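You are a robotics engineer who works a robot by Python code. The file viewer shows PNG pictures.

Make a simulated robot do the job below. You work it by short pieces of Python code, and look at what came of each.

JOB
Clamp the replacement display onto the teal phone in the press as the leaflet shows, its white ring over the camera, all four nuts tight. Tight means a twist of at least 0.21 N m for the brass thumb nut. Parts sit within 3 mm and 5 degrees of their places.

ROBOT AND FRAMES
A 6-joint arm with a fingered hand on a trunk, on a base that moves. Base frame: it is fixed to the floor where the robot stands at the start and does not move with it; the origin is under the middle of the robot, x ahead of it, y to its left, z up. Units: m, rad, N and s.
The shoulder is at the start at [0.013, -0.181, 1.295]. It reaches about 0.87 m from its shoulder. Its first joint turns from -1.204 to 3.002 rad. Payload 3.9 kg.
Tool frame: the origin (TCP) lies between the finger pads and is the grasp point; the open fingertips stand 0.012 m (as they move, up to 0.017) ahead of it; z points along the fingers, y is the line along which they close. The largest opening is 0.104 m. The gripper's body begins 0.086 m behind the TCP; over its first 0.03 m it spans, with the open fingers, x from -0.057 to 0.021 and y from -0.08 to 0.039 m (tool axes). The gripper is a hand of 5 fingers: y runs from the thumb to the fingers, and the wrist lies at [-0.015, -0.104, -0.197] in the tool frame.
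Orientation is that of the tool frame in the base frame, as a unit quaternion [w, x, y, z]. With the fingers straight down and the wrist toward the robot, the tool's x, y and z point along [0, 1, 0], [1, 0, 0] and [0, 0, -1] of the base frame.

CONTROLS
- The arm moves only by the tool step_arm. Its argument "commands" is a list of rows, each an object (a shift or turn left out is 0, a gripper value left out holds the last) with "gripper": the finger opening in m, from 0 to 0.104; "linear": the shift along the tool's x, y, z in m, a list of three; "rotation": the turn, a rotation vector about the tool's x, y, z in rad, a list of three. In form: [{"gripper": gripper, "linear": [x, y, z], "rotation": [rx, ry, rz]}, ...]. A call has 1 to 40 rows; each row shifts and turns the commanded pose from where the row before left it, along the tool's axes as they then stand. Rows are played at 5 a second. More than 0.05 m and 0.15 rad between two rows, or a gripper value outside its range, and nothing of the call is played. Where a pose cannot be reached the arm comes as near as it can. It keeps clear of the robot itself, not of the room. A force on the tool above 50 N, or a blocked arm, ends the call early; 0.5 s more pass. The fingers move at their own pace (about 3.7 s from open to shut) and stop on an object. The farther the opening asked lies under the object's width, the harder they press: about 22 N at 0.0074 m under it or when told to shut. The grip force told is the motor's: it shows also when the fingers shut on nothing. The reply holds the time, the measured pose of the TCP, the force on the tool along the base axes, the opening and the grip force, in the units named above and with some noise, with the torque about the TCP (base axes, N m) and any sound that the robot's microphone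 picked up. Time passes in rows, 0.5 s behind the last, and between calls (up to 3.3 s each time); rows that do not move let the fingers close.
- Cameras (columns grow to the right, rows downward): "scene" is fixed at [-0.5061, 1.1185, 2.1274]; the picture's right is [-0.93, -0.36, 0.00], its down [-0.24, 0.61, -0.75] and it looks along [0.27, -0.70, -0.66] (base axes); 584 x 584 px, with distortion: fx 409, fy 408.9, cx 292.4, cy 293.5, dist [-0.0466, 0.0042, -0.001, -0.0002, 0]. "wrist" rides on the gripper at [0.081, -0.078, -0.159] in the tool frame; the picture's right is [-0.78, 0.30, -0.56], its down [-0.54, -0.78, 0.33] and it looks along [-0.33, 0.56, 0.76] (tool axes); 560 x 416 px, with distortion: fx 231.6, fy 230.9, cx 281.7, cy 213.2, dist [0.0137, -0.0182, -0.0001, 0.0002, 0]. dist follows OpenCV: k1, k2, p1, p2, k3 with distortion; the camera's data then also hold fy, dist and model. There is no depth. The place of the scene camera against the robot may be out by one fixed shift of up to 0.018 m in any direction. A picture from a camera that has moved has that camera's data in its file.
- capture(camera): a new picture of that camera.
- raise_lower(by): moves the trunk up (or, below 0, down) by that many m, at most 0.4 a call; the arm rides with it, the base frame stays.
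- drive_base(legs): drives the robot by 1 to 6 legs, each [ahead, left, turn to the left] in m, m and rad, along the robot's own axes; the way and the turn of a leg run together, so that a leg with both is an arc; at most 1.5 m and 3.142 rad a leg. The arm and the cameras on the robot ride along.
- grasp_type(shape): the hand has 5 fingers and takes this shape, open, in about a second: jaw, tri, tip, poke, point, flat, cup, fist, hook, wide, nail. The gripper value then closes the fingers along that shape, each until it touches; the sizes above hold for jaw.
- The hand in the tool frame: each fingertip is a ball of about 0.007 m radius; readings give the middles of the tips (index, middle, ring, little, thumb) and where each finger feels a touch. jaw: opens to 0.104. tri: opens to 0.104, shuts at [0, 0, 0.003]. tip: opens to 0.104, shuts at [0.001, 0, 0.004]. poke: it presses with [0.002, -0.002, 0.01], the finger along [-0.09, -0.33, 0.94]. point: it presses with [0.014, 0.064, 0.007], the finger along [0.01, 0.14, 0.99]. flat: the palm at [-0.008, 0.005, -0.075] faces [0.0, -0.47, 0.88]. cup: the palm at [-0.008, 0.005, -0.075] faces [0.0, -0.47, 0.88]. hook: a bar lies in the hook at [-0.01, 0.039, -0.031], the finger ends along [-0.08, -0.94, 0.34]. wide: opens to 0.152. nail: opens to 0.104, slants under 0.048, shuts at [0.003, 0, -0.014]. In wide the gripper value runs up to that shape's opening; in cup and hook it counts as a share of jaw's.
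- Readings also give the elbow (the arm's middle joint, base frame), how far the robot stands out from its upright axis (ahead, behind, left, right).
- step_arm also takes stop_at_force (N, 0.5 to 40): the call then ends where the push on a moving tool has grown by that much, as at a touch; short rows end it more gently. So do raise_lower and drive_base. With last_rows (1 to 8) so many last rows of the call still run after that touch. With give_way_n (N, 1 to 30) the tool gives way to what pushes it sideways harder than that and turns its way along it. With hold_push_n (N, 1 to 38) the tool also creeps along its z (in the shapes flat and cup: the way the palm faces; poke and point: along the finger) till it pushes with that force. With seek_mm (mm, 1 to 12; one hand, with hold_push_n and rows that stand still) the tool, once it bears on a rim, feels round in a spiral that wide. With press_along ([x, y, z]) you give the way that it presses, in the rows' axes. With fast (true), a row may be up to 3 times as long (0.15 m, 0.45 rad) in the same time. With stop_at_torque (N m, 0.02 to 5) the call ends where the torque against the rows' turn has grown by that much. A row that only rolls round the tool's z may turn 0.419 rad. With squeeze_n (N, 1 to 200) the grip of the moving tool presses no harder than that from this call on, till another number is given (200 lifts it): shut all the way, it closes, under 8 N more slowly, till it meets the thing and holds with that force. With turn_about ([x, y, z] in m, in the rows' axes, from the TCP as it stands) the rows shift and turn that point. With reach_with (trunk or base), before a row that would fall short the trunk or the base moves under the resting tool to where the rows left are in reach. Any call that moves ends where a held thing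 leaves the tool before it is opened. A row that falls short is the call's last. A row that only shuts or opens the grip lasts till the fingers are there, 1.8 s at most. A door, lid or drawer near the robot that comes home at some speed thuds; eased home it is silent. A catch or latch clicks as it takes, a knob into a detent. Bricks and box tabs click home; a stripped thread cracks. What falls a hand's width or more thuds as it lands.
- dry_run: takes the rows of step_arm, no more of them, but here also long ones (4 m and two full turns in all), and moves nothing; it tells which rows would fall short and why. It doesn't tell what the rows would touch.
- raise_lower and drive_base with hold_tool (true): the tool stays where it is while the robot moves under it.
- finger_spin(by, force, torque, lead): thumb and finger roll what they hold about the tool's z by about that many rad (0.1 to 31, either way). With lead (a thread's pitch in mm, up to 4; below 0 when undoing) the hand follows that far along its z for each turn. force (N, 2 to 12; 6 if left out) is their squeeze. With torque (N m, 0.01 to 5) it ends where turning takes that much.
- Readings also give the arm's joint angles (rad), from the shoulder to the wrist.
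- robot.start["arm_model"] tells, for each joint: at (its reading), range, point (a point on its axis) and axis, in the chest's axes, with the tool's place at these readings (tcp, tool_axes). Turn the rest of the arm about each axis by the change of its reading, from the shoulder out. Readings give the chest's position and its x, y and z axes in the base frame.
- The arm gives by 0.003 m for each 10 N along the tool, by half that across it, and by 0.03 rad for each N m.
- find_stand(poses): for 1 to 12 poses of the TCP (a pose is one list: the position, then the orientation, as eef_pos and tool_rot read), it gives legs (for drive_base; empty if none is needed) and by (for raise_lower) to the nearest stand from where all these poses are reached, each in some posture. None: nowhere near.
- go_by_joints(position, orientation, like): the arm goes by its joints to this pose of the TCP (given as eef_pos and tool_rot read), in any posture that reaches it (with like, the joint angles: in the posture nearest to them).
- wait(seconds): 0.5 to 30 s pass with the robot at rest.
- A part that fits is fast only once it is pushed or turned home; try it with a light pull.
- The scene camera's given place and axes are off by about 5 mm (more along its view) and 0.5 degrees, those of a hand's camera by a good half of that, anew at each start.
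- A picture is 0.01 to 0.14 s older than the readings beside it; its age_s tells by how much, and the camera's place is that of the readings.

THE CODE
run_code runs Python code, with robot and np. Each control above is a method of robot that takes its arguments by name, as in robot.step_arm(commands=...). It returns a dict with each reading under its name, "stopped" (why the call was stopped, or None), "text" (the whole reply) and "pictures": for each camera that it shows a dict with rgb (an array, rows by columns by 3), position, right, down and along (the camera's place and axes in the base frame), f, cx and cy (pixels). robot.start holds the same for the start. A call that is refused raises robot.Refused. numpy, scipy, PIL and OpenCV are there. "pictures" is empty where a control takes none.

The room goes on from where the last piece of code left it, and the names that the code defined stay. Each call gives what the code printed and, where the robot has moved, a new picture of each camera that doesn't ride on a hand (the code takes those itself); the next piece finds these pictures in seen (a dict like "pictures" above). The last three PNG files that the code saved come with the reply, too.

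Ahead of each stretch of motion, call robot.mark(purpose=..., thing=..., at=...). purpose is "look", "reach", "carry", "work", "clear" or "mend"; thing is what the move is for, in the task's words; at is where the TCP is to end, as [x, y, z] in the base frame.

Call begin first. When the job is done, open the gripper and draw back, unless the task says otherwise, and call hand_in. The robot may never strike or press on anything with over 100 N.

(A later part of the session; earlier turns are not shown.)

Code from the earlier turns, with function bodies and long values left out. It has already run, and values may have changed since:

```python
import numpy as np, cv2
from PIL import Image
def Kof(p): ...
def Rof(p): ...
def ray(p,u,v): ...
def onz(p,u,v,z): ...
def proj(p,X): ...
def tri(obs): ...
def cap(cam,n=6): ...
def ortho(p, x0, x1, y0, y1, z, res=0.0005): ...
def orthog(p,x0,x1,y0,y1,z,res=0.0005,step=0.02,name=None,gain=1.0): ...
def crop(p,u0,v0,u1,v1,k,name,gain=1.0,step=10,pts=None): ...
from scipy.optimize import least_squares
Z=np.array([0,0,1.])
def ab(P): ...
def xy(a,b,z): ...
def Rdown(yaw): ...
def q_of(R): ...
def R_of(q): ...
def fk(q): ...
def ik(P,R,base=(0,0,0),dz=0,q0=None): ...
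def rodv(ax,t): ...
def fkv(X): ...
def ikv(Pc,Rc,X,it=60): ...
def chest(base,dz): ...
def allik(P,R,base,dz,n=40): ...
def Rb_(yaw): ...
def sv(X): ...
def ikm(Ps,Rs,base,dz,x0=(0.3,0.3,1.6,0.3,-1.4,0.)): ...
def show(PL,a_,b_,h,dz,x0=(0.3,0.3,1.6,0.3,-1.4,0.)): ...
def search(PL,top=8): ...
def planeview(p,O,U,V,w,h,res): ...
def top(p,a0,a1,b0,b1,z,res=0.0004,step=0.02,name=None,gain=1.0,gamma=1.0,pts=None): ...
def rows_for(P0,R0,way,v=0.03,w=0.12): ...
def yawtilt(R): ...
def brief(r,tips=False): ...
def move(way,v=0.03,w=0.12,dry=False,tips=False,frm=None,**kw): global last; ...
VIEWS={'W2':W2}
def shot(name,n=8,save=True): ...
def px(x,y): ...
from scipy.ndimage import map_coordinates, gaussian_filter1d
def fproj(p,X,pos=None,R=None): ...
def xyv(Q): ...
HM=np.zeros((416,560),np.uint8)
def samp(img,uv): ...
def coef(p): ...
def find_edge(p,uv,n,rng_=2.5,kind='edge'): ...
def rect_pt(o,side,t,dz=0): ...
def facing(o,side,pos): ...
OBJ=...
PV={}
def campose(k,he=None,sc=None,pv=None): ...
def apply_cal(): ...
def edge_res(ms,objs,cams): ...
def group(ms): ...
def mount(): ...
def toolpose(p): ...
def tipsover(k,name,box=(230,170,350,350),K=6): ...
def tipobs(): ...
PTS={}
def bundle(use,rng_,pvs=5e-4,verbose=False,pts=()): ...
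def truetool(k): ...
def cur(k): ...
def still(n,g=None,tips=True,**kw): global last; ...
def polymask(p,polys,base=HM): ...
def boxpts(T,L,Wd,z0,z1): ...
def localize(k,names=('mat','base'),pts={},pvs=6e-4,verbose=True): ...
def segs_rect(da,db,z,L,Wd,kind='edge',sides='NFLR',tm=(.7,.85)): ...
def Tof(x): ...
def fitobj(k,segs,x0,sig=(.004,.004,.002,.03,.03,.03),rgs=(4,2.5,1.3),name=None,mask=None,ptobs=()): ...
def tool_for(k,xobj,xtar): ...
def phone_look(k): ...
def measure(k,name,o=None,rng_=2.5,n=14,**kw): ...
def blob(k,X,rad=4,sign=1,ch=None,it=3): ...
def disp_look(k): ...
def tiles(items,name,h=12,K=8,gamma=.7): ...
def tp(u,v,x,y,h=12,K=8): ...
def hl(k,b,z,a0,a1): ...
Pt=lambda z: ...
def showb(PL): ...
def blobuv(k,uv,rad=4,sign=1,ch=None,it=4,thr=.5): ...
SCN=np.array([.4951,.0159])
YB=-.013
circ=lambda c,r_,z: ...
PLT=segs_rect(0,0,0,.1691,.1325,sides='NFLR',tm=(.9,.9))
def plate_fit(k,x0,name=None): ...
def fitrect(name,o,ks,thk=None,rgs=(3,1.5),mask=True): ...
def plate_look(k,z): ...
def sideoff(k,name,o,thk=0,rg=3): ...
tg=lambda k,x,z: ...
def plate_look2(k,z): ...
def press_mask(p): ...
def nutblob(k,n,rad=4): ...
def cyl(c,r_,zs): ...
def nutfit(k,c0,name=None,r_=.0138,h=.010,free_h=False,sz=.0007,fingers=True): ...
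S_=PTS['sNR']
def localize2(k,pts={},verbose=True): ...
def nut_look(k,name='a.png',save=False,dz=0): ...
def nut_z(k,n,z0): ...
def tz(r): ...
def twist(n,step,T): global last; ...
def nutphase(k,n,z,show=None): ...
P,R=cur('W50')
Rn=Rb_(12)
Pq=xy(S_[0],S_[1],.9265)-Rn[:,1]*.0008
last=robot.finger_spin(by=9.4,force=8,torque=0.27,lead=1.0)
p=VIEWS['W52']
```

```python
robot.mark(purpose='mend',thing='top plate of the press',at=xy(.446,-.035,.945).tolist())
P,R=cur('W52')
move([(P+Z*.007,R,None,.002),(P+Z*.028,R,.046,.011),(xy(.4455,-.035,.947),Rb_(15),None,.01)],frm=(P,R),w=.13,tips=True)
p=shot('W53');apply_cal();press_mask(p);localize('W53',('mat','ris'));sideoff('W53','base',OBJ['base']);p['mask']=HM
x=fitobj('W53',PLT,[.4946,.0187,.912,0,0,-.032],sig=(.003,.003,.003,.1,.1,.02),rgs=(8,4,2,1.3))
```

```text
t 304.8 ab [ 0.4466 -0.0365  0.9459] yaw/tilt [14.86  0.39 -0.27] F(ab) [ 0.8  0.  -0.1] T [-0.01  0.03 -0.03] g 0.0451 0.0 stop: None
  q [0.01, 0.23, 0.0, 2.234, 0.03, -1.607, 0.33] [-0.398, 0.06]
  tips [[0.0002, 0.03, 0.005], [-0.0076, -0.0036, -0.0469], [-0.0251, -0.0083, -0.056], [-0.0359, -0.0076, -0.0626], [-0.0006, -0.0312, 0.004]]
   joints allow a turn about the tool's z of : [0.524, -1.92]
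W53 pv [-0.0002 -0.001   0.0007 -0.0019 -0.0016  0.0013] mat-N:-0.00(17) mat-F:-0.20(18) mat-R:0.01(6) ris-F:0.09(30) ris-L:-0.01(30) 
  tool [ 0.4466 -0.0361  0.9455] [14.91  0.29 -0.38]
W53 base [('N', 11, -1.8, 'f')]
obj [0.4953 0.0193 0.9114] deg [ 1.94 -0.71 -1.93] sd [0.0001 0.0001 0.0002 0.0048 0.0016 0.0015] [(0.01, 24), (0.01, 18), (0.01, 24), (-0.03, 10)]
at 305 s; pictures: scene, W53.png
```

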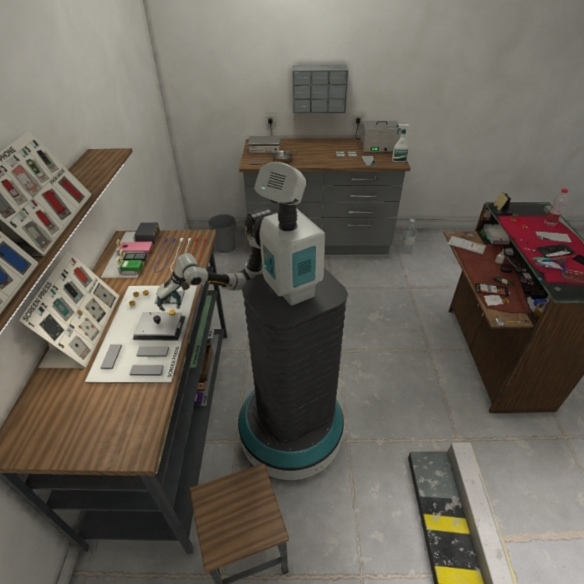

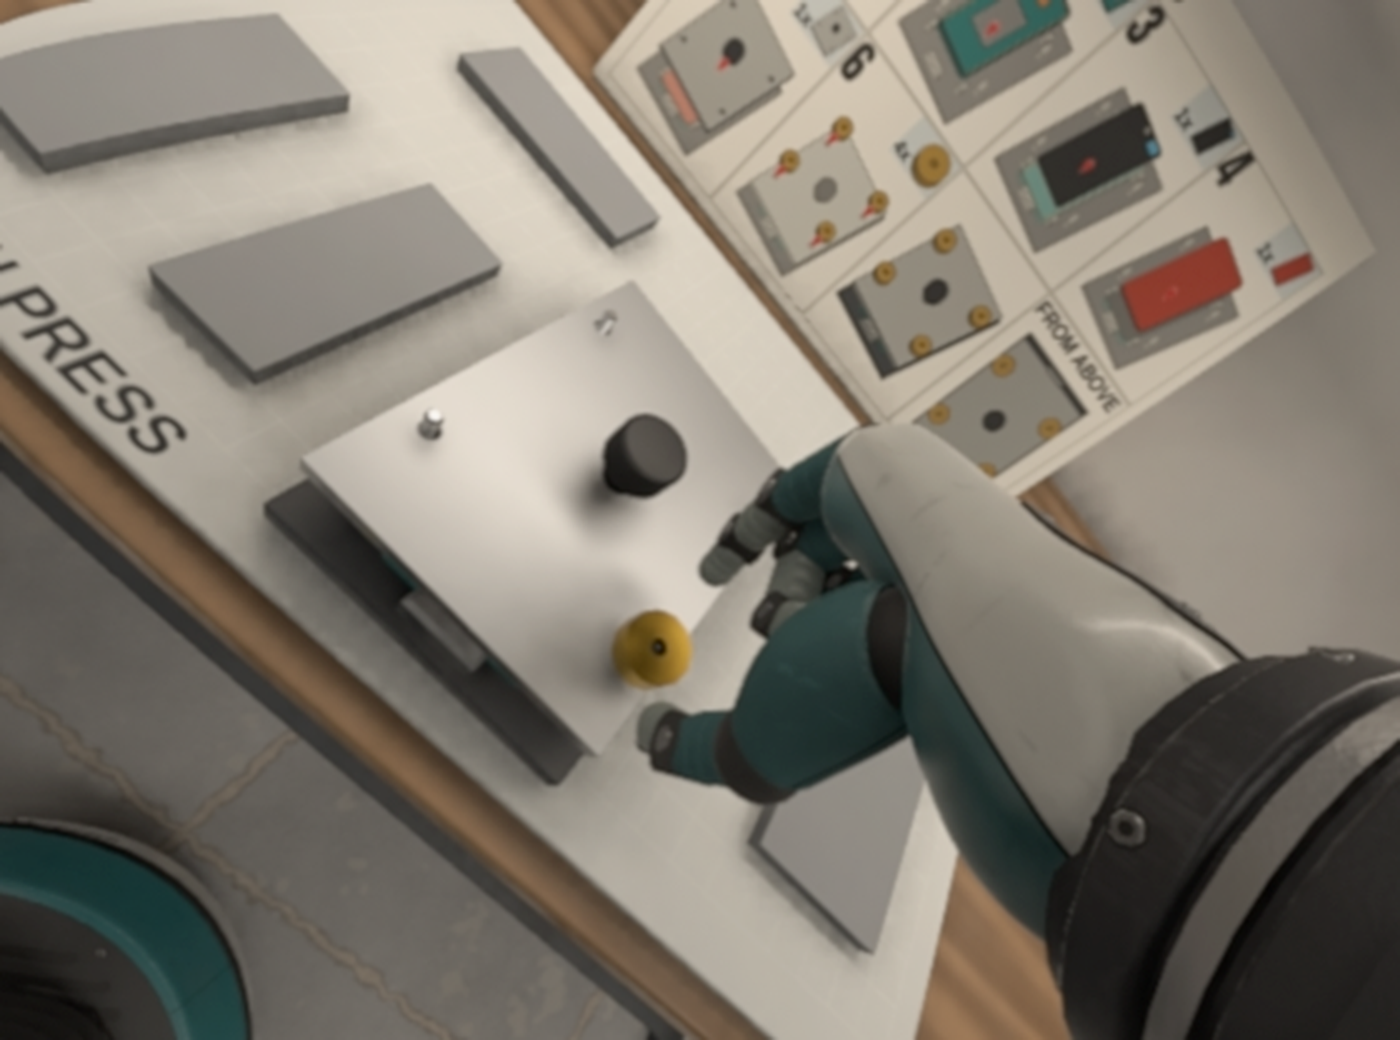

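```python
for k in ('W42','W44','W45','W47','W48','W49','W50','W51'):
    p=VIEWS[k];PV.pop(k,None);apply_cal();press_mask(p);localize(k,('mat','ris'),verbose=False);p['mask']=HM;print(k,end=' ');fitobj(k,PLT,[.495,.0165,.912,0,0,-.013],sig=(.003,.003,.003,.1,.1,.02),rgs=(4,2,1.3))
def setbase(c,yw):
    global SCN,YB
    SCN=np.array(c[:2]);YB=yw
    for n,(i,j) in dict(sNL=(-1,1),sFL=(1,1),sFR=(1,-1),sNR=(-1,-1)).items(): PTS[n]=np.array([SCN[0]+i*.048*np.cos(yw)-np.sin(yw)*j*.054,SCN[1]+j*.054*np.cos(yw)+np.sin(yw)*i*.048,.9249])
    for o in ('base','plate'): OBJ[o][:2]=SCN;OBJ[o][3]=yw
for k,uv,rad in (('W52',px(231,486),8),('W53',px(433,416),5)):
    print(k,'sNL',ab(onz(VIEWS[k],*blobuv(k,uv,rad,thr=.7),.9249)))
print('sNL',ab(onz(VIEWS['W52'],101-14+67/12-.5,195-14+150/12-.5,.9249)),'sFL',ab(onz(VIEWS['W52'],144-14+(483-348)/12-.5,76-14+152/12-.5,.9249)),'sFR',ab(onz(VIEWS['W52'],271-14+(838-696)/12-.5,138-14+183/12-.5,.9249)))
for k,uvs in (('W52',[(95,708),(626,749)]),('W53',[(264,505),(556,784)]),('W48',[(327,440),(573,767)])): print(k,[ab(onz(VIEWS[k],*px(*uv),.8886)) for uv in uvs])
def nut_outline(k,c0,z,name=None):
    # far-side rim of the top face -> centre on plane z
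    p=VIEWS[k];c=np.array(c0[:2],float);cam=ab(p['position']);rr=np.arange(.010,.018,.00004)
    for it in range(3):
        a0=np.arctan2(c[1]-cam[1],c[0]-cam[0]);Q=[]
        for t in a0+np.radians(np.arange(-100,101,3)):
            pr=samp(coef(p),fproj(p,xyv(np.c_[c[0]+rr*np.cos(t),c[1]+rr*np.sin(t),rr*0+z])))[:,2];g=gaussian_filter1d(pr,8,order=1);i=g.argmax()
            if 10<i<len(rr)-10 and g[i]>.6: Q.append(c+rr[i]*np.array([np.cos(t),np.sin(t)]))
        Q=np.array(Q);r=least_squares(lambda x:(np.linalg.norm(Q-x[:2],axis=1)-x[2])*1e3,np.r_[c,.0138],loss='cauchy',f_scale=.3);c=r.x[:2]
    return r.x
for k,c0 in (('W52',(.4457,-.033)),('W53',(.4457,-.033)),('W48',S_),('W51',S_),('W47',S_)):
    print(k,[nut_outline(k,c0,z) for z in (.926,.928,.930)])
print('W42',nut_outline('W42',PTS['n0'],.894))
```

```text
W42 obj [0.495  0.0167 0.911 ] deg [-0.19 -0.66 -0.51] sd [0.0001 0.0001 0.0001 0.0034 0.0014 0.0011] [(-0.05, 23), (0.07, 24), (0.06, 22), (-0.18, 23)]
W44 obj [0.495 0.016 0.911] deg [-0.11 -0.52 -0.49] sd [0.0001 0.0001 0.0001 0.0029 0.0012 0.0011] [(-0.02, 22), (0.05, 24), (0.09, 22), (-0.23, 24)]
W45 obj [0.4945 0.0158 0.9126] deg [ 0.05  0.11 -0.37] sd [0.0001 0.0001 0.0002 0.0042 0.0018 0.0015] [(0.0, 24), (-0.01, 23), (-0.01, 24), (0.12, 5)]
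W47 obj [0.4955 0.0164 0.9105] deg [-0.11 -0.68 -0.51] sd [0.0001 0.0001 0.0002 0.0038 0.0018 0.0014] [(-0.01, 24), (0.01, 24), (-0.02, 23), (-0.0, 5)]
W48 obj [0.495  0.0158 0.9118] deg [ 1.07 -0.32 -0.35] sd [0.0001 0.0001 0.0002 0.0049 0.0017 0.0017] [(-0.0, 24), (-0.03, 16), (-0.0, 24), (0.06, 7)]
W49 obj [0.4954 0.0161 0.9116] deg [ 1.4  -0.54 -0.39] sd [0.0001 0.0001 0.0002 0.0048 0.0016 0.0017] [(-0.02, 24), (0.01, 16), (0.01, 24), (0.01, 7)]
W50 obj [0.4956 0.0156 0.911 ] deg [ 2.38 -1.28 -0.48] sd [0.0001 0.0001 0.0002 0.0033 0.0023 0.001 ] [(0.0, 22), (0.05, 24), (0.01, 24), (-0.19, 10)]
W51 obj [0.497  0.0168 0.9095] deg [ 1.32 -1.31 -0.74] sd [0.0001 0.0001 0.0002 0.0042 0.0018 0.0015] [(-0.03, 24), (-0.04, 21), (0.02, 24), (0.07, 7)]
W52 sNL [0.4486 0.0743 0.9249]
W53 sNL [0.4485 0.0749 0.9249]
sNL [0.4481 0.0747 0.9249] sFL [0.5438 0.0715 0.9249] sFR [ 0.5397 -0.0359  0.9249]
W52 [array([0.402 , 0.0895, 0.8886]), array([ 0.3973, -0.0455,  0.8886])]
W53 [array([0.4024, 0.0894, 0.8886]), array([ 0.3978, -0.0441,  0.8886])]
W48 [array([0.4011, 0.0837, 0.8886]), array([ 0.4   , -0.0498,  0.8886])]
W52 [array([ 0.4447, -0.0337,  0.0135]), array([ 0.444 , -0.0325,  0.0133]), array([ 0.4433, -0.0313,  0.0132])]
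W53 [array([ 0.445 , -0.0332,  0.0135]), array([ 0.4439, -0.0326,  0.0134]), array([ 0.4428, -0.0319,  0.0132])]
W48 [array([ 0.4467, -0.0378,  0.0136]), array([ 0.4453, -0.0373,  0.0134]), array([ 0.444 , -0.0368,  0.0132])]
W51 [array([ 0.4472, -0.0375,  0.0134]), array([ 0.446 , -0.0367,  0.0133]), array([ 0.4448, -0.0359,  0.0131])]
W47 [array([ 0.4485, -0.0391,  0.0137]), array([ 0.4474, -0.0381,  0.0135]), array([ 0.4463, -0.0372,  0.0134])]
W42 [ 0.4605 -0.0804  0.0135]
at 305 s; pictures: none, as the robot has not moved
```

```python
setbase((.4945,.0191),-.033);S_=PTS['sNR'];print(S_)
robot.mark(purpose='mend',thing='brass thumb nut',at=xy(S_[0],S_[1],.926).tolist())
Rn=Rb_(20);Pq=xy(S_[0],S_[1],.926)-Rn[:,1]*.0005
move([(Pq+Z*.012,Rn,.04),(Pq,Rn,.037)],v=.007,frm=cur('W53'))
def look(k,pts=(),save=False):
    p=shot(k,save=save);apply_cal();press_mask(p);P,R=localize(k,('mat','ris'),pts={n:nutblob(k,n,3.5) for n in pts});p['mask']=HM
    m=HM.copy()
    for n in ON: cv2.fillConvexPoly(m,cv2.convexHull(fproj(p,xyv(cyl(PTS[n],.017,[.931,.916]))).round().astype(np.int32)),1)
    return fitobj(k,PLT,[*SCN,.912,0,0,YB],sig=(.003,.003,.003,.1,.1,.02),rgs=(6,3,1.3),mask=m)
ON=['sNR']
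x=look('W54');c=nut_outline('W54',S_,.9265);P,R=cur('W54');print(c,'in tool',R.T@(xy(c[0],c[1],.9265)-P))
```

```text
[ 0.4447 -0.0333  0.9249]
t 306.2 ab [ 0.4441 -0.0335  0.9261] yaw/tilt [20.09 -0.16  0.33] F(ab) [-0.4 -0.2 -0.4] T [-0.01 -0.04  0.01] g 0.0381 0.0 stop: None
  q [-0.037, 0.271, 0.0, 2.213, 0.117, -1.525, 0.297] [-0.398, 0.06]
   joints allow a turn about the tool's z of : [0.698, -1.92]
W54 pv [ 0.0007 -0.0009 -0.     -0.0012 -0.0001  0.0016] mat-N:-0.36(14) mat-F:-0.10(17) mat-R:0.01(5) ris-F:0.08(30) ris-L:-0.01(30) 
  tool [ 0.4443 -0.0327  0.9262] [19.93 -0.3   0.18]
obj [0.4955 0.0193 0.9118] deg [ 2.03 -0.34 -1.81] sd [0.0001 0.0001 0.0002 0.0046 0.0015 0.0016] [(-0.04, 24), (-0.01, 17), (-0.01, 24), (0.17, 4)]
[ 0.4452 -0.0328  0.0134] in tool [-0.0004  0.0008 -0.0003]
at 306 s; pictures: scene
```

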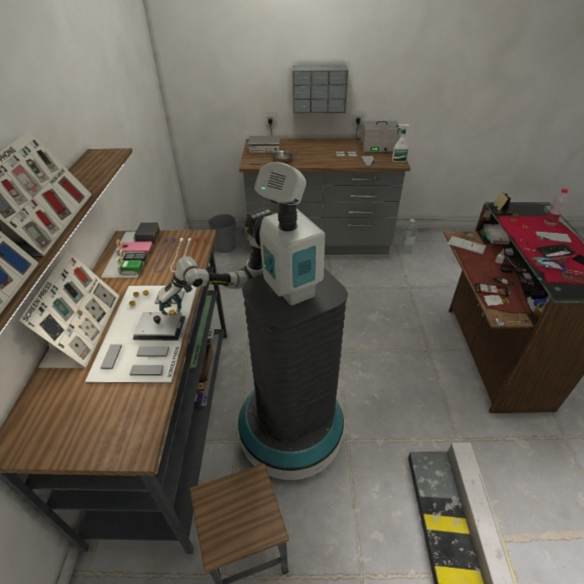

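```python
nutphase('W54','sNR',.9265)
last=robot.finger_spin(by=-3.0,force=8);brief(last,True)
x=look('W55',save=True);c=nut_outline('W55',S_,.927);P,R=cur('W55');print(c,'in tool',R.T@(xy(c[0],c[1],.927)-P));nutphase('W55','sNR',.927)
```

```text
W54 vertex at 7.6 deg (mod 30), amp 0.13 mm, rms 0.12, n 141
t 321.3 ab [ 0.4445 -0.0334  0.9263] yaw/tilt [19.83 -0.16  0.16] F(ab) [-0.6 -0.2  0.1] T [ 0.03 -0.01  0.  ] g 0.0341 0.0 stop: None
  q [-0.035, 0.271, 0.0, 2.211, 0.117, -1.525, 0.297] [-0.398, 0.06]
  tips [[0.001, 0.0236, 0.0039], [-0.0081, -0.0033, -0.0511], [-0.0251, -0.0063, -0.0579], [-0.0365, -0.0074, -0.0644], [-0.0013, -0.0236, 0.0037]]
   mean force : [0.12, 0.44, -0.04]
   fingers rolled : -2.985
   strokes : 6
W55 pv [ 0.0006 -0.0006 -0.0002 -0.0015  0.      0.0019] mat-N:-0.12(14) mat-F:-0.10(17) mat-R:-0.00(5) ris-F:0.06(30) ris-L:-0.01(30) 
  tool [ 0.4444 -0.0327  0.9264] [19.88 -0.28  0.18]
obj [0.4946 0.0194 0.9102] deg [-0.25 -0.56 -2.2 ] sd [0.0001 0.0001 0.0002 0.0049 0.0017 0.0017] [(-0.01, 24), (0.01, 17), (0.02, 23), (0.05, 7)]
[ 0.445  -0.0328  0.0135] in tool [-0.0003  0.0006 -0.0006]
W55 vertex at 2.2 deg (mod 30), amp 0.14 mm, rms 0.10, n 95
at 321 s; pictures: scene, W55.png
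```

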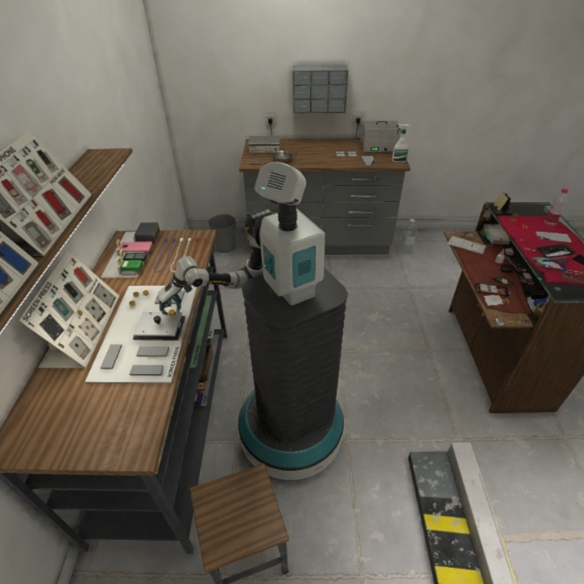

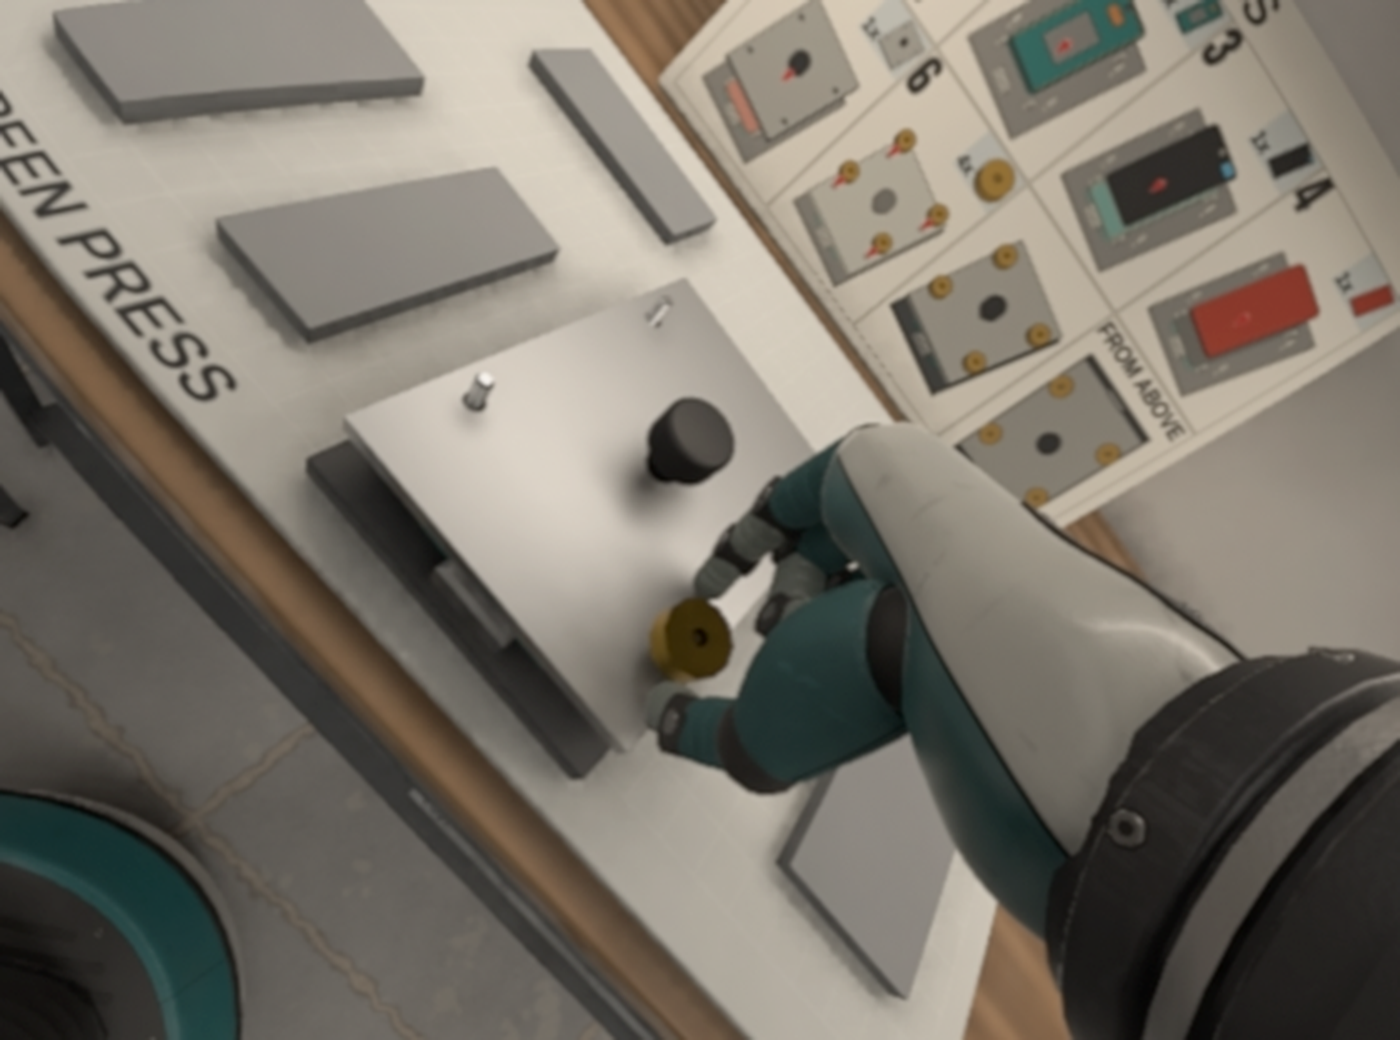

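```python
showb([(*np.round(PTS[n][:2],3).tolist(),z,y) for n in ('n3','n2','n1') for y in (20,35,50) for z in (.894,.955)])
def pick_way(n,yaw,k):
    P,R=cur(k);c=PTS[n];Rn=Rb_(yaw);Pg=xy(c[0],c[1],.8935)-Rn[:,1]*.001
    return [(P+Z*.004,R,.042),(xy(*ab(P)[:2],.956),R,None,.016),(Pg+Z*.055+(P-Pg)*[.1,.1,0],Rn,None,.035),(Pg+Z*.022,Rn,.04,.018)],Pg,Rn
way,Pg,Rn=pick_way('n3',30,'W55');move(way,frm=cur('W55'),dry=True)
```

```text
(0.653, -0.13, 0.894, 20) [ 0.39  0.59  1.36  0.53 -1.13  0.05] 0.0 sv 0.104
(0.653, -0.13, 0.955, 20) [ 0.43  0.66  1.48  0.57 -1.28  0.1 ] 0.0 sv 0.1
(0.653, -0.13, 0.894, 35) [ 0.43  0.64  1.3   0.76 -1.15 -0.29] 0.0 sv 0.091
(0.653, -0.13, 0.955, 35) [ 0.46  0.71  1.42  0.79 -1.27 -0.2 ] 0.0 sv 0.092
(0.653, -0.13, 0.894, 50) [ 0.53  0.66  1.17  0.95 -1.22 -0.64] 0.0 sv 0.077
(0.653, -0.13, 0.955, 50) [ 0.54  0.72  1.3   0.97 -1.34 -0.53] 0.0 sv 0.081
(0.652, -0.192, 0.894, 20) [ 0.32  0.74  1.34  0.7  -1.06  0.01] 0.0 sv 0.089
(0.652, -0.192, 0.955, 20) [ 0.33  0.83  1.47  0.76 -1.18  0.09] 0.0 sv 0.083
(0.652, -0.192, 0.894, 35) [ 0.38  0.78  1.25  0.94 -1.09 -0.36] 0.0 sv 0.078
(0.652, -0.192, 0.955, 35) [ 0.39  0.86  1.38  0.98 -1.19 -0.26] 0.0 sv 0.076
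(0.652, -0.192, 0.894, 50) [ 0.5   0.78  1.09  1.1  -1.2  -0.75] 0.0 sv 0.064
(0.652, -0.192, 0.955, 50) [ 0.5   0.86  1.23  1.13 -1.3  -0.63] 0.0 sv 0.068
(0.61, -0.201, 0.894, 20) [ 0.08  0.86  1.56  0.75 -1.    0.18] 0.0 sv 0.085
(0.61, -0.201, 0.955, 20) [ 0.07  1.01  1.68  0.85 -1.06  0.29] 0.0 sv 0.063
(0.61, -0.201, 0.894, 35) [ 0.13  0.91  1.49  1.02 -1.   -0.2 ] 0.0 sv 0.078
(0.61, -0.201, 0.955, 35) [ 0.11  1.05  1.61  1.1  -1.04 -0.08] 0.0 sv 0.061
(0.61, -0.201, 0.894, 50) [ 0.23  0.91  1.36  1.23 -1.11 -0.59] 0.0 sv 0.073
(0.61, -0.201, 0.955, 50) [ 0.22  1.03  1.49  1.3  -1.15 -0.47] 0.0 sv 0.063
12 every row is in reach
fingertips at the last pose, as now bent (base frame): [[0.669, 0.137, 0.912], [0.659, 0.11, 0.967], [0.671, 0.097, 0.974], [0.679, 0.089, 0.98], [0.641, 0.098, 0.913]]
at 321 s; pictures: scene
```

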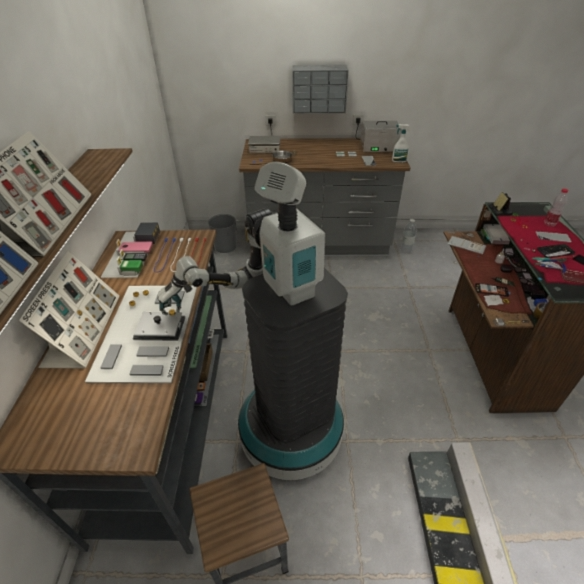

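```python
cnt=[55]
def nk(): cnt[0]+=1;return 'W%d'%cnt[0]
def lk(): return 'W%d'%cnt[0]
def see_nut(n):
    k=nk();p=shot(k,save=False);apply_cal();press_mask(p);P,R=localize(k,('mat',),verbose=False)
    c=ab(onz(p,*nutblob(k,n,7),.894));print(k,'tool',ab(P),'nut',c,'expected',PTS[n]);assert np.linalg.norm(c[:2]-PTS[n][:2])<.004;return P,R,c
def pick(n,yaw):
    way,Pg,Rn=pick_way(n,yaw,lk());robot.mark(purpose='reach',thing='brass thumb nut',at=Pg.tolist())
    move(way,frm=cur(lk()));assert not last['stopped']
    P,R,c=see_nut(n);Pg=xy(c[0],c[1],.8935)-Rn[:,1]*.001
    move([(Pg+Z*.011,Rn),(Pg,Rn)],v=.007,frm=(P,R),stop_at_force=5);assert not last['stopped']
    P,R,c=see_nut(n);Pg=xy(c[0],c[1],.8935)-Rn[:,1]*.001;Pq=Pg if np.abs(Pg-P).max()>.0006 else P
    move([(Pq,R,.035),(Pq,R,.031),(Pq,R,.031),(Pq,R,.027),(Pq,R,.021),(Pq,R,.021)],frm=(P,R),squeeze_n=7,tips=True)
    P,R,c=see_nut(n);print('in tool',R.T@(xyv(c)[0]-P));crop(VIEWS[lk()],220,200,330,310,6,'a.png',gain=1.2)
pick('n3',30)
```

```text
t 324.8 ab [ 0.6528 -0.1294  0.9138] yaw/tilt [29.96  0.31  0.19] F(ab) [ 0.1 -0.6 -0.5] T [ 0.02  0.01 -0.02] g 0.0406 0.1 stop: None
  q [0.419, 0.641, 0.0, 1.393, 0.682, -1.187, -0.131] [-0.398, 0.06]
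   joints allow a turn about the tool's z of : [2.094, -0.873]
W56 tool [ 0.6534 -0.1296  0.9139] nut [ 0.6684 -0.1178  0.894 ] expected [ 0.6531 -0.13    0.894 ]
Traceback (most recent call last):
  File "code85", line 16, in <module>
    pick('n3',30)
    ~~~~^^^^^^^^^
  File "code85", line 11, in pick
    P,R,c=see_nut(n);Pg=xy(c[0],c[1],.8935)-Rn[:,1]*.001
          ~~~~~~~^^^
  File "code85", line 7, in see_nut
    c=ab(onz(p,*nutblob(k,n,7),.894));print(k,'tool',ab(P),'nut',c,'expected',PTS[n]);assert np.linalg.norm(c[:2]-PTS[n][:2])<.004;return P,R,c
                                                                                             ^^^^^^^^^^^^^^^^^^^^^^^^^^^^^^^^^^^^^
AssertionError
at 325 s; pictures: scene
```

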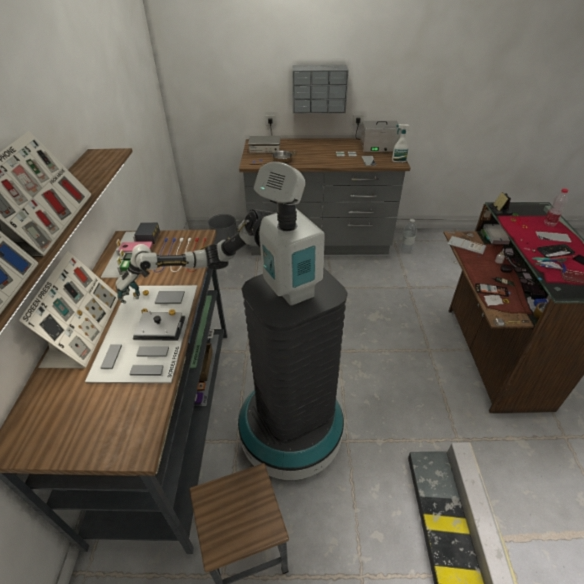

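```python
p=VIEWS[lk()];crop(p,210,200,330,320,7,'a.png',gain=1.6,pts=xyv(cyl(PTS['n3'],.0138,[.894])))
Image.fromarray(p['rgb']).resize((1120,832)).save('b.png')
```

```text
at 325 s; pictures: a.png, b.png
```

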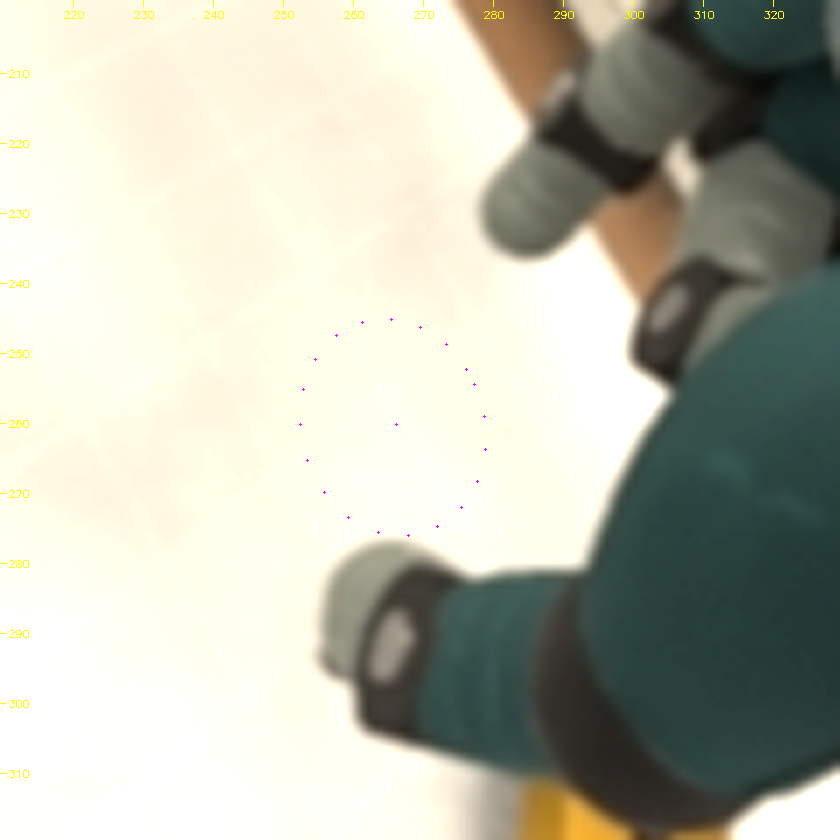

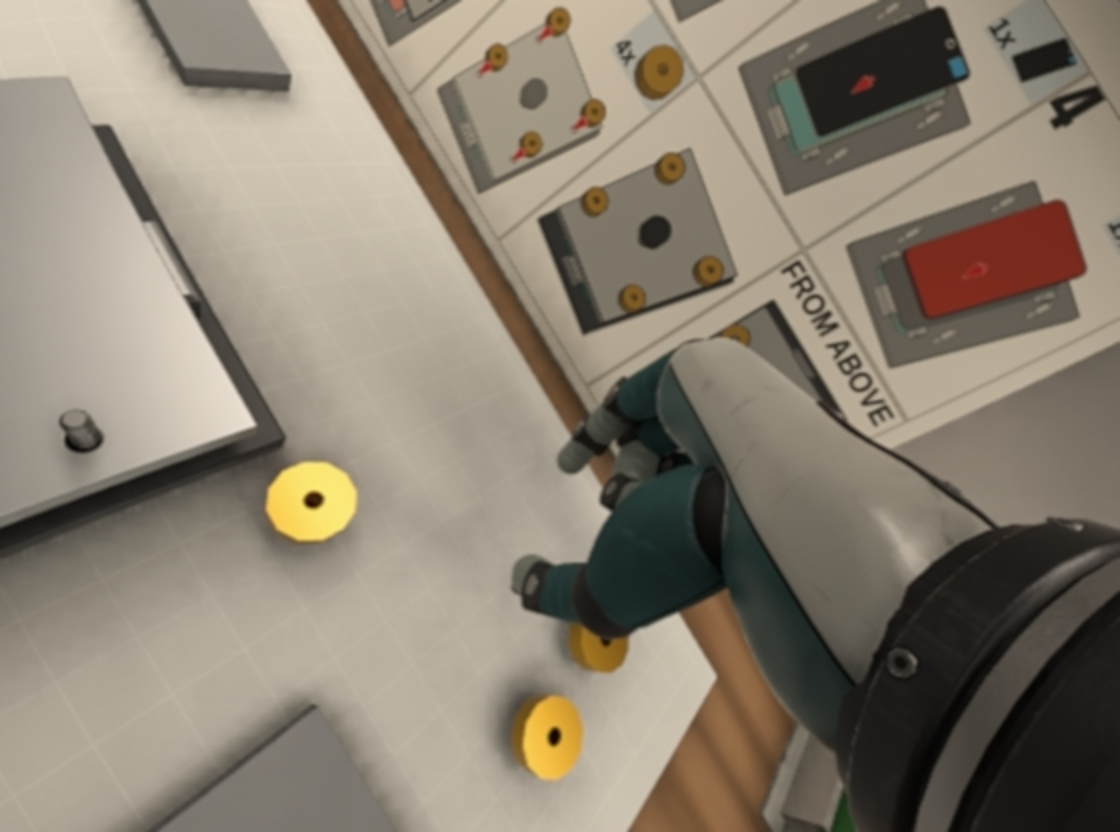

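```python
VIEWS['S56']=cap('scene',8);apply_cal();crop(VIEWS['S56'],100,265,205,350,11,'a.png')
print(last['text'])
uv=blobuv('W56',(156.5,249.5),8,-1,ch=(1,0,0),thr=.4);print(ab(onz(p,*uv,.894)))
print(ab(onz(p,*blobuv('W56',(277,368),7,-1,ch=(1,0,0),thr=.4),.894)),PTS['n1'])
print(ab(onz(p,*blobuv('W56',(37.5,209),6,1),.9249)),PTS['sFR'])
crop(p,115,210,200,290,8,'b.png',pts=xyv(cyl(ab(onz(p,*uv,.894)),.0138,[.894,.884])))
```

```text
time_s: 324.8
eef_pos: [0.6548, 0.1189, 0.9138]
tool_rot: [0.001, 0.33, 0.944, 0.003]
wrist_force: [0.3, -0.5, -0.5]
ft_torque: [0.01, 0.02, -0.02]
gripper_width: 0.0406
gripper_force: 0.1
shape: tip
fingertips: [[0.0001, 0.0275, 0.0043], [-0.0089, -0.0046, -0.0466], [-0.0245, -0.0077, -0.0549], [-0.036, -0.0081, -0.0622], [0.0006, -0.0272, 0.0036]]
joint angles: [0.419, 0.641, 0.0, 1.393, 0.682, -1.187, -0.131]
elbow: [0.3275, -0.1257, 1.064]
joints allow a turn about the tool's z of: [2.094, -0.873]
trunk travel left (down, up): [-0.398, 0.06]
robot x, y, heading: [-0.0576, 0.0051, 0.886]
stands out: [0.593, 0.325, 0.284, 0.54]
chest position: [-0.0706, -0.0201, 1.2947]
chest axes: [[0.634, 0.7733, -0.0115], [-0.7733, 0.634, 0.0036], [0.0101, 0.0066, 0.9999]]
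[ 0.5828 -0.0767  0.894 ]
[ 0.61   -0.2016  0.894 ] [ 0.6095 -0.2012  0.894 ]
[ 0.548  -0.0317  0.9249] [ 0.5407 -0.0365  0.9249]
at 325 s; pictures: a.png, b.png
```

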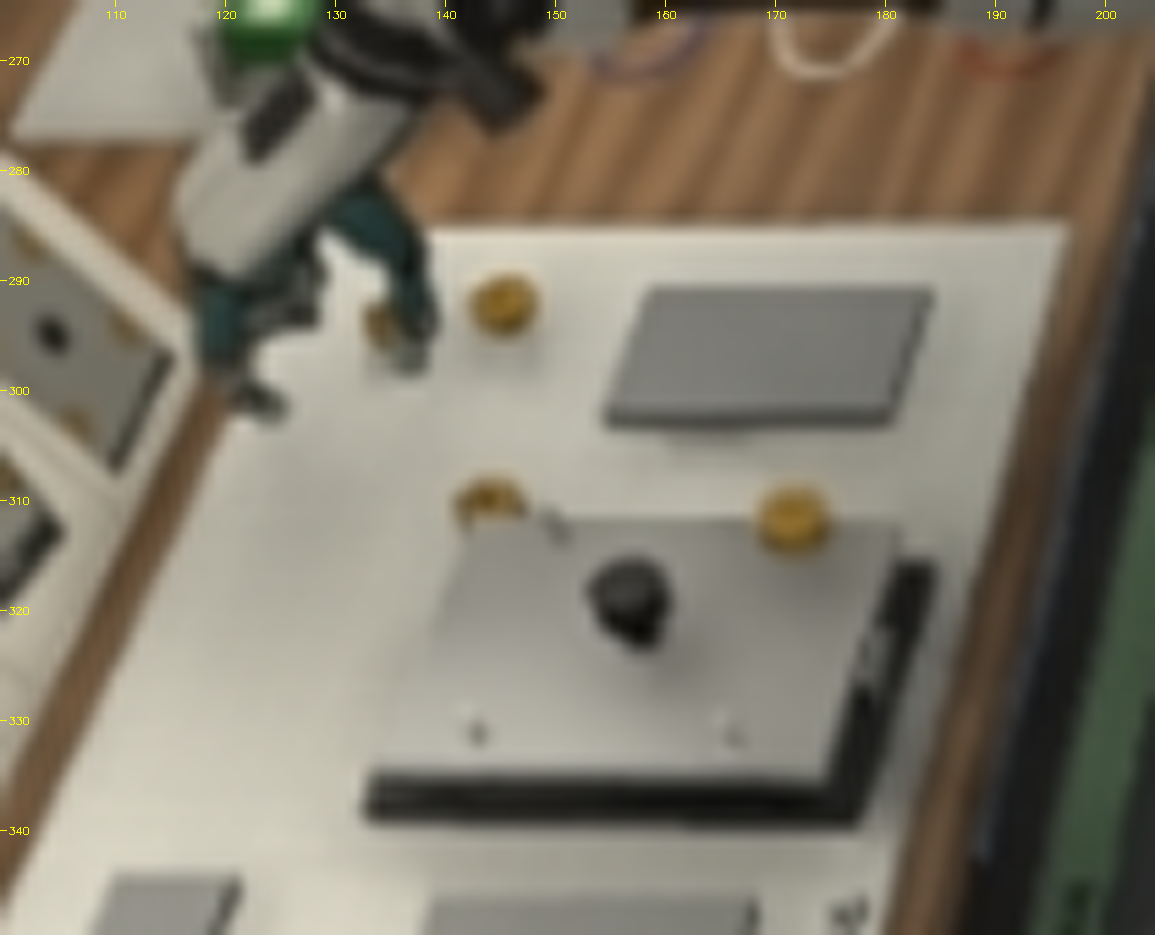

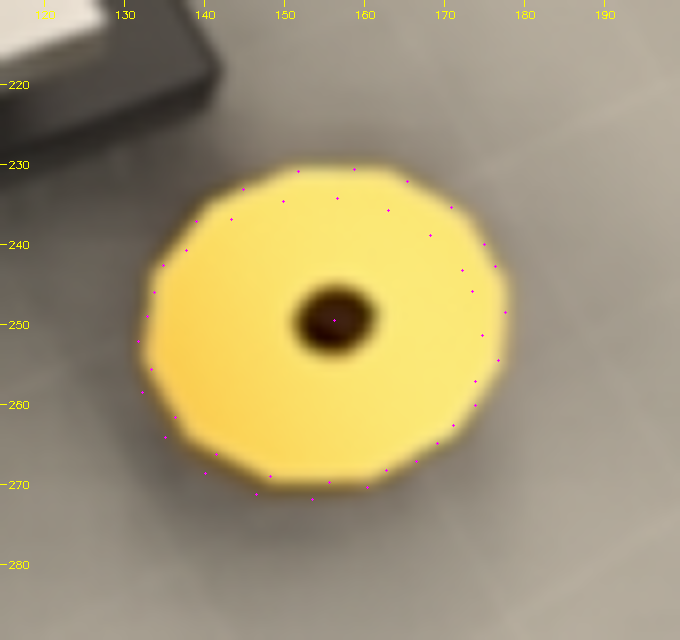

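```python
PTS['n3']=np.array([.5828,-.0767,.894])
def pick2(n,Rn):
    P,R,c=see_nut(n);Pg=xy(c[0],c[1],.8935)-Rn[:,1]*.001
    move([(Pg+Z*.011,Rn),(Pg,Rn)],v=.007,frm=(P,R),stop_at_force=5);assert not last['stopped']
    P,R,c=see_nut(n);Pg=xy(c[0],c[1],.8935)-Rn[:,1]*.001;Pq=Pg if np.abs(Pg-P).max()>.0006 else P
    move([(Pq,R,.035),(Pq,R,.031),(Pq,R,.031),(Pq,R,.027),(Pq,R,.021),(Pq,R,.021)],frm=(P,R),squeeze_n=7,tips=True)
    P,R,c=see_nut(n);print('in tool',R.T@(xyv(c)[0]-P));crop(VIEWS[lk()],220,200,330,310,6,'a.png',gain=1.2)
Rn=Rb_(12);Pg=xy(.5828,-.0767,.8935)-Rn[:,1]*.001
robot.mark(purpose='reach',thing='brass thumb nut',at=Pg.tolist())
move([(Pg+Z*.024,Rn)],v=.025,frm=cur(lk()))
pick2('n3',Rn)
```

```text
t 326.3 ab [ 0.5811 -0.0771  0.9185] yaw/tilt [12.29  0.17  0.15] F(ab) [-0.3 -1.1 -0.1] T [-0.04 -0.    0.02] g 0.0406 0.0 stop: None
  q [0.236, 0.464, 0.0, 1.759, 0.253, -1.358, 0.363] [-0.398, 0.06]
   joints allow a turn about the tool's z of : [1.92, -2.094]
W57 tool [ 0.5802 -0.0763  0.9198] nut [ 0.5822 -0.0756  0.894 ] expected [ 0.5828 -0.0767  0.894 ]
t 327.8 ab [ 0.5806 -0.0783  0.8936] yaw/tilt [11.88 -0.4   0.11] F(ab) [ 0.6  0.5 -0.6] T [ 0.    0.01 -0.05] g 0.0406 0.0 stop: None
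  q [0.22, 0.44, 0.0, 1.698, 0.234, -1.293, 0.354] [-0.398, 0.06]
   joints allow a turn about the tool's z of : [2.443, -1.92]
W58 tool [ 0.5808 -0.0778  0.8921] nut [ 0.5824 -0.0764  0.894 ] expected [ 0.5828 -0.0767  0.894 ]
t 329.8 ab [ 0.5834 -0.0782  0.8938] yaw/tilt [11.78 -0.32  0.03] F(ab) [1.  0.1 0. ] T [-0.02  0.01  0.02] g 0.0273 7.0 stop: None
  q [0.227, 0.436, 0.0, 1.696, 0.23, -1.297, 0.353] [-0.398, 0.06]
  tips [[0.0004, 0.0179, 0.0032], [-0.009, -0.0046, -0.0547], [-0.0261, -0.0075, -0.0621], [-0.0364, -0.0073, -0.0685], [0.0001, -0.0186, 0.0017]]
   mean force : [0.13, 0.08, -0.17]
   touch : [[0.001, 0.0148, 0.0025], None, None, None, [-0.0002, -0.0118, 0.0022]]
   joints allow a turn about the tool's z of : [2.443, -1.92]
W59 tool [ 0.5816 -0.0757  0.894 ] nut [ 0.583 -0.076  0.894] expected [ 0.5828 -0.0767  0.894 ]
in tool [-0.0006  0.0013  0.    ]
at 330 s; pictures: scene, a.png
```

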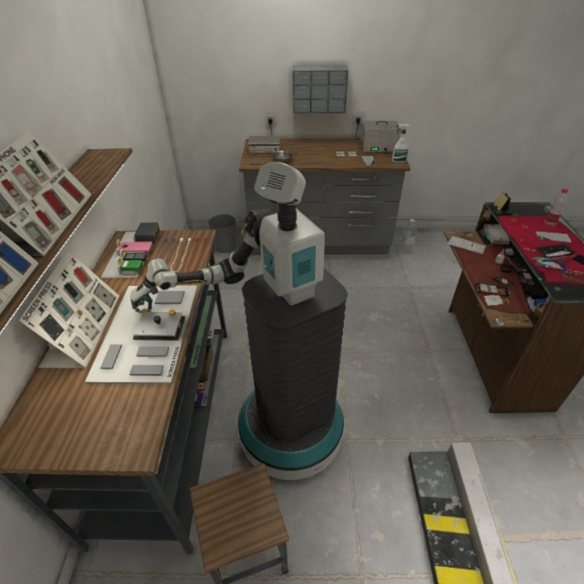

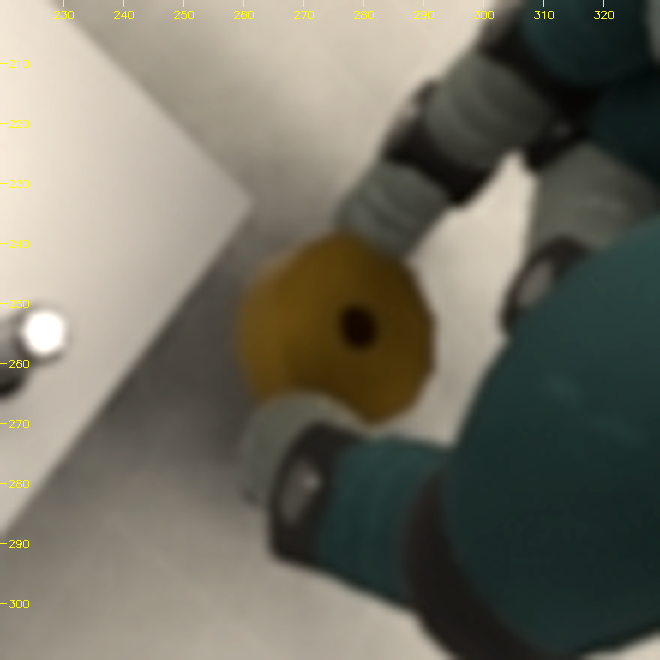

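```python
def studblob(k,n,rad=6):
    uv=blobuv(k,fproj(VIEWS[k],xyv(PTS[n]))[0],rad,thr=.6);return ab(onz(VIEWS[k],*uv,.9249))
for k in ('W57','W58','W59'): print(k,studblob(k,'sFR'),PTS['sFR'])
def carry(n,yaw,via=None):
    S=PTS[n];robot.mark(purpose='carry',thing='brass thumb nut',at=xy(S[0],S[1],.931).tolist())
    P,R=cur(lk());Rs=Rb_(yaw);Pn=xy(S[0],S[1],.963)-Rs[:,1]*.0013;d=(Pn-P)*[1,1,0];d/=np.linalg.norm(d)
    way=[(P+Z*.016,R,None,.008),(P+Z*.05,R,None,.018),(P+Z*.069+d*.012,R)]+([(xy(*via),Rs,None,.03)] if via else [])+[(Pn-d*.012,Rs,None,.03),(Pn,Rs)]
    move(way,frm=(P,R),tips=True);assert not last['stopped']
    k=nk();x=look(k,save=True);P,R=cur(k);xn=nutfit(k,ab(P+R@np.array([0,.0013,0])))
    u,v=fproj(VIEWS[k],xyv(S))[0].round().astype(int);crop(VIEWS[k],u-30,v-35,u+50,v+30,12,'a.png',gain=1.1,pts=xyv(cyl(S,.003,[.9249])));return xn
xn=carry('sFL',20)
```

```text
W57 [ 0.5404 -0.0358  0.9249] [ 0.5407 -0.0365  0.9249]
W58 [ 0.5407 -0.0363  0.9249] [ 0.5407 -0.0365  0.9249]
W59 [ 0.5407 -0.0358  0.9249] [ 0.5407 -0.0365  0.9249]
t 332.6 ab [0.5426 0.0715 0.963 ] yaw/tilt [20.24  0.32 -0.33] F(ab) [-0.3  0.  -0.1] T [ 0.02 -0.01 -0.02] g 0.0272 7.0 stop: None
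  q [0.431, 0.003, 0.0, 1.772, -0.098, -1.546, 0.122] [-0.398, 0.06]
  tips [[0.0004, 0.0179, 0.0032], [-0.0086, -0.0032, -0.0598], [-0.0244, -0.0046, -0.0658], [-0.0363, -0.006, -0.0696], [0.0001, -0.0186, 0.0017]]
   touch : [[0.0009, 0.0145, 0.0025], None, None, None, [-0.0002, -0.012, 0.0018]]
   joints allow a turn about the tool's z of : [1.745, -1.745]
W60 pv [ 0.0009  0.0007  0.0001 -0.0014 -0.0028 -0.0001] mat-N:-0.09(3) mat-F:-0.18(10) mat-L:-0.14(22) mat-R:-0.02(3) ris-N:0.16(30) ris-F:0.05(30) ris-L:0.13(30) 
  tool [0.5426 0.0709 0.9632] [20.24  0.17 -0.2 ]
obj [0.4937 0.0197 0.9139] deg [ 1.25 -0.4  -1.72] sd [0.0001 0.0001 0.0003 0.0022 0.0056 0.0015] [(0.01, 3), (0.06, 4), (0.07, 24), (-0.03, 13)]
nut top [0.5445 0.0719 0.9631] tilt [-4.8  6.4] h 0.01 bottom [0.5434 0.071  0.9532] in tool [0.0003 0.0021 0.0001]
at 333 s; pictures: scene, W60.png, a.png
```

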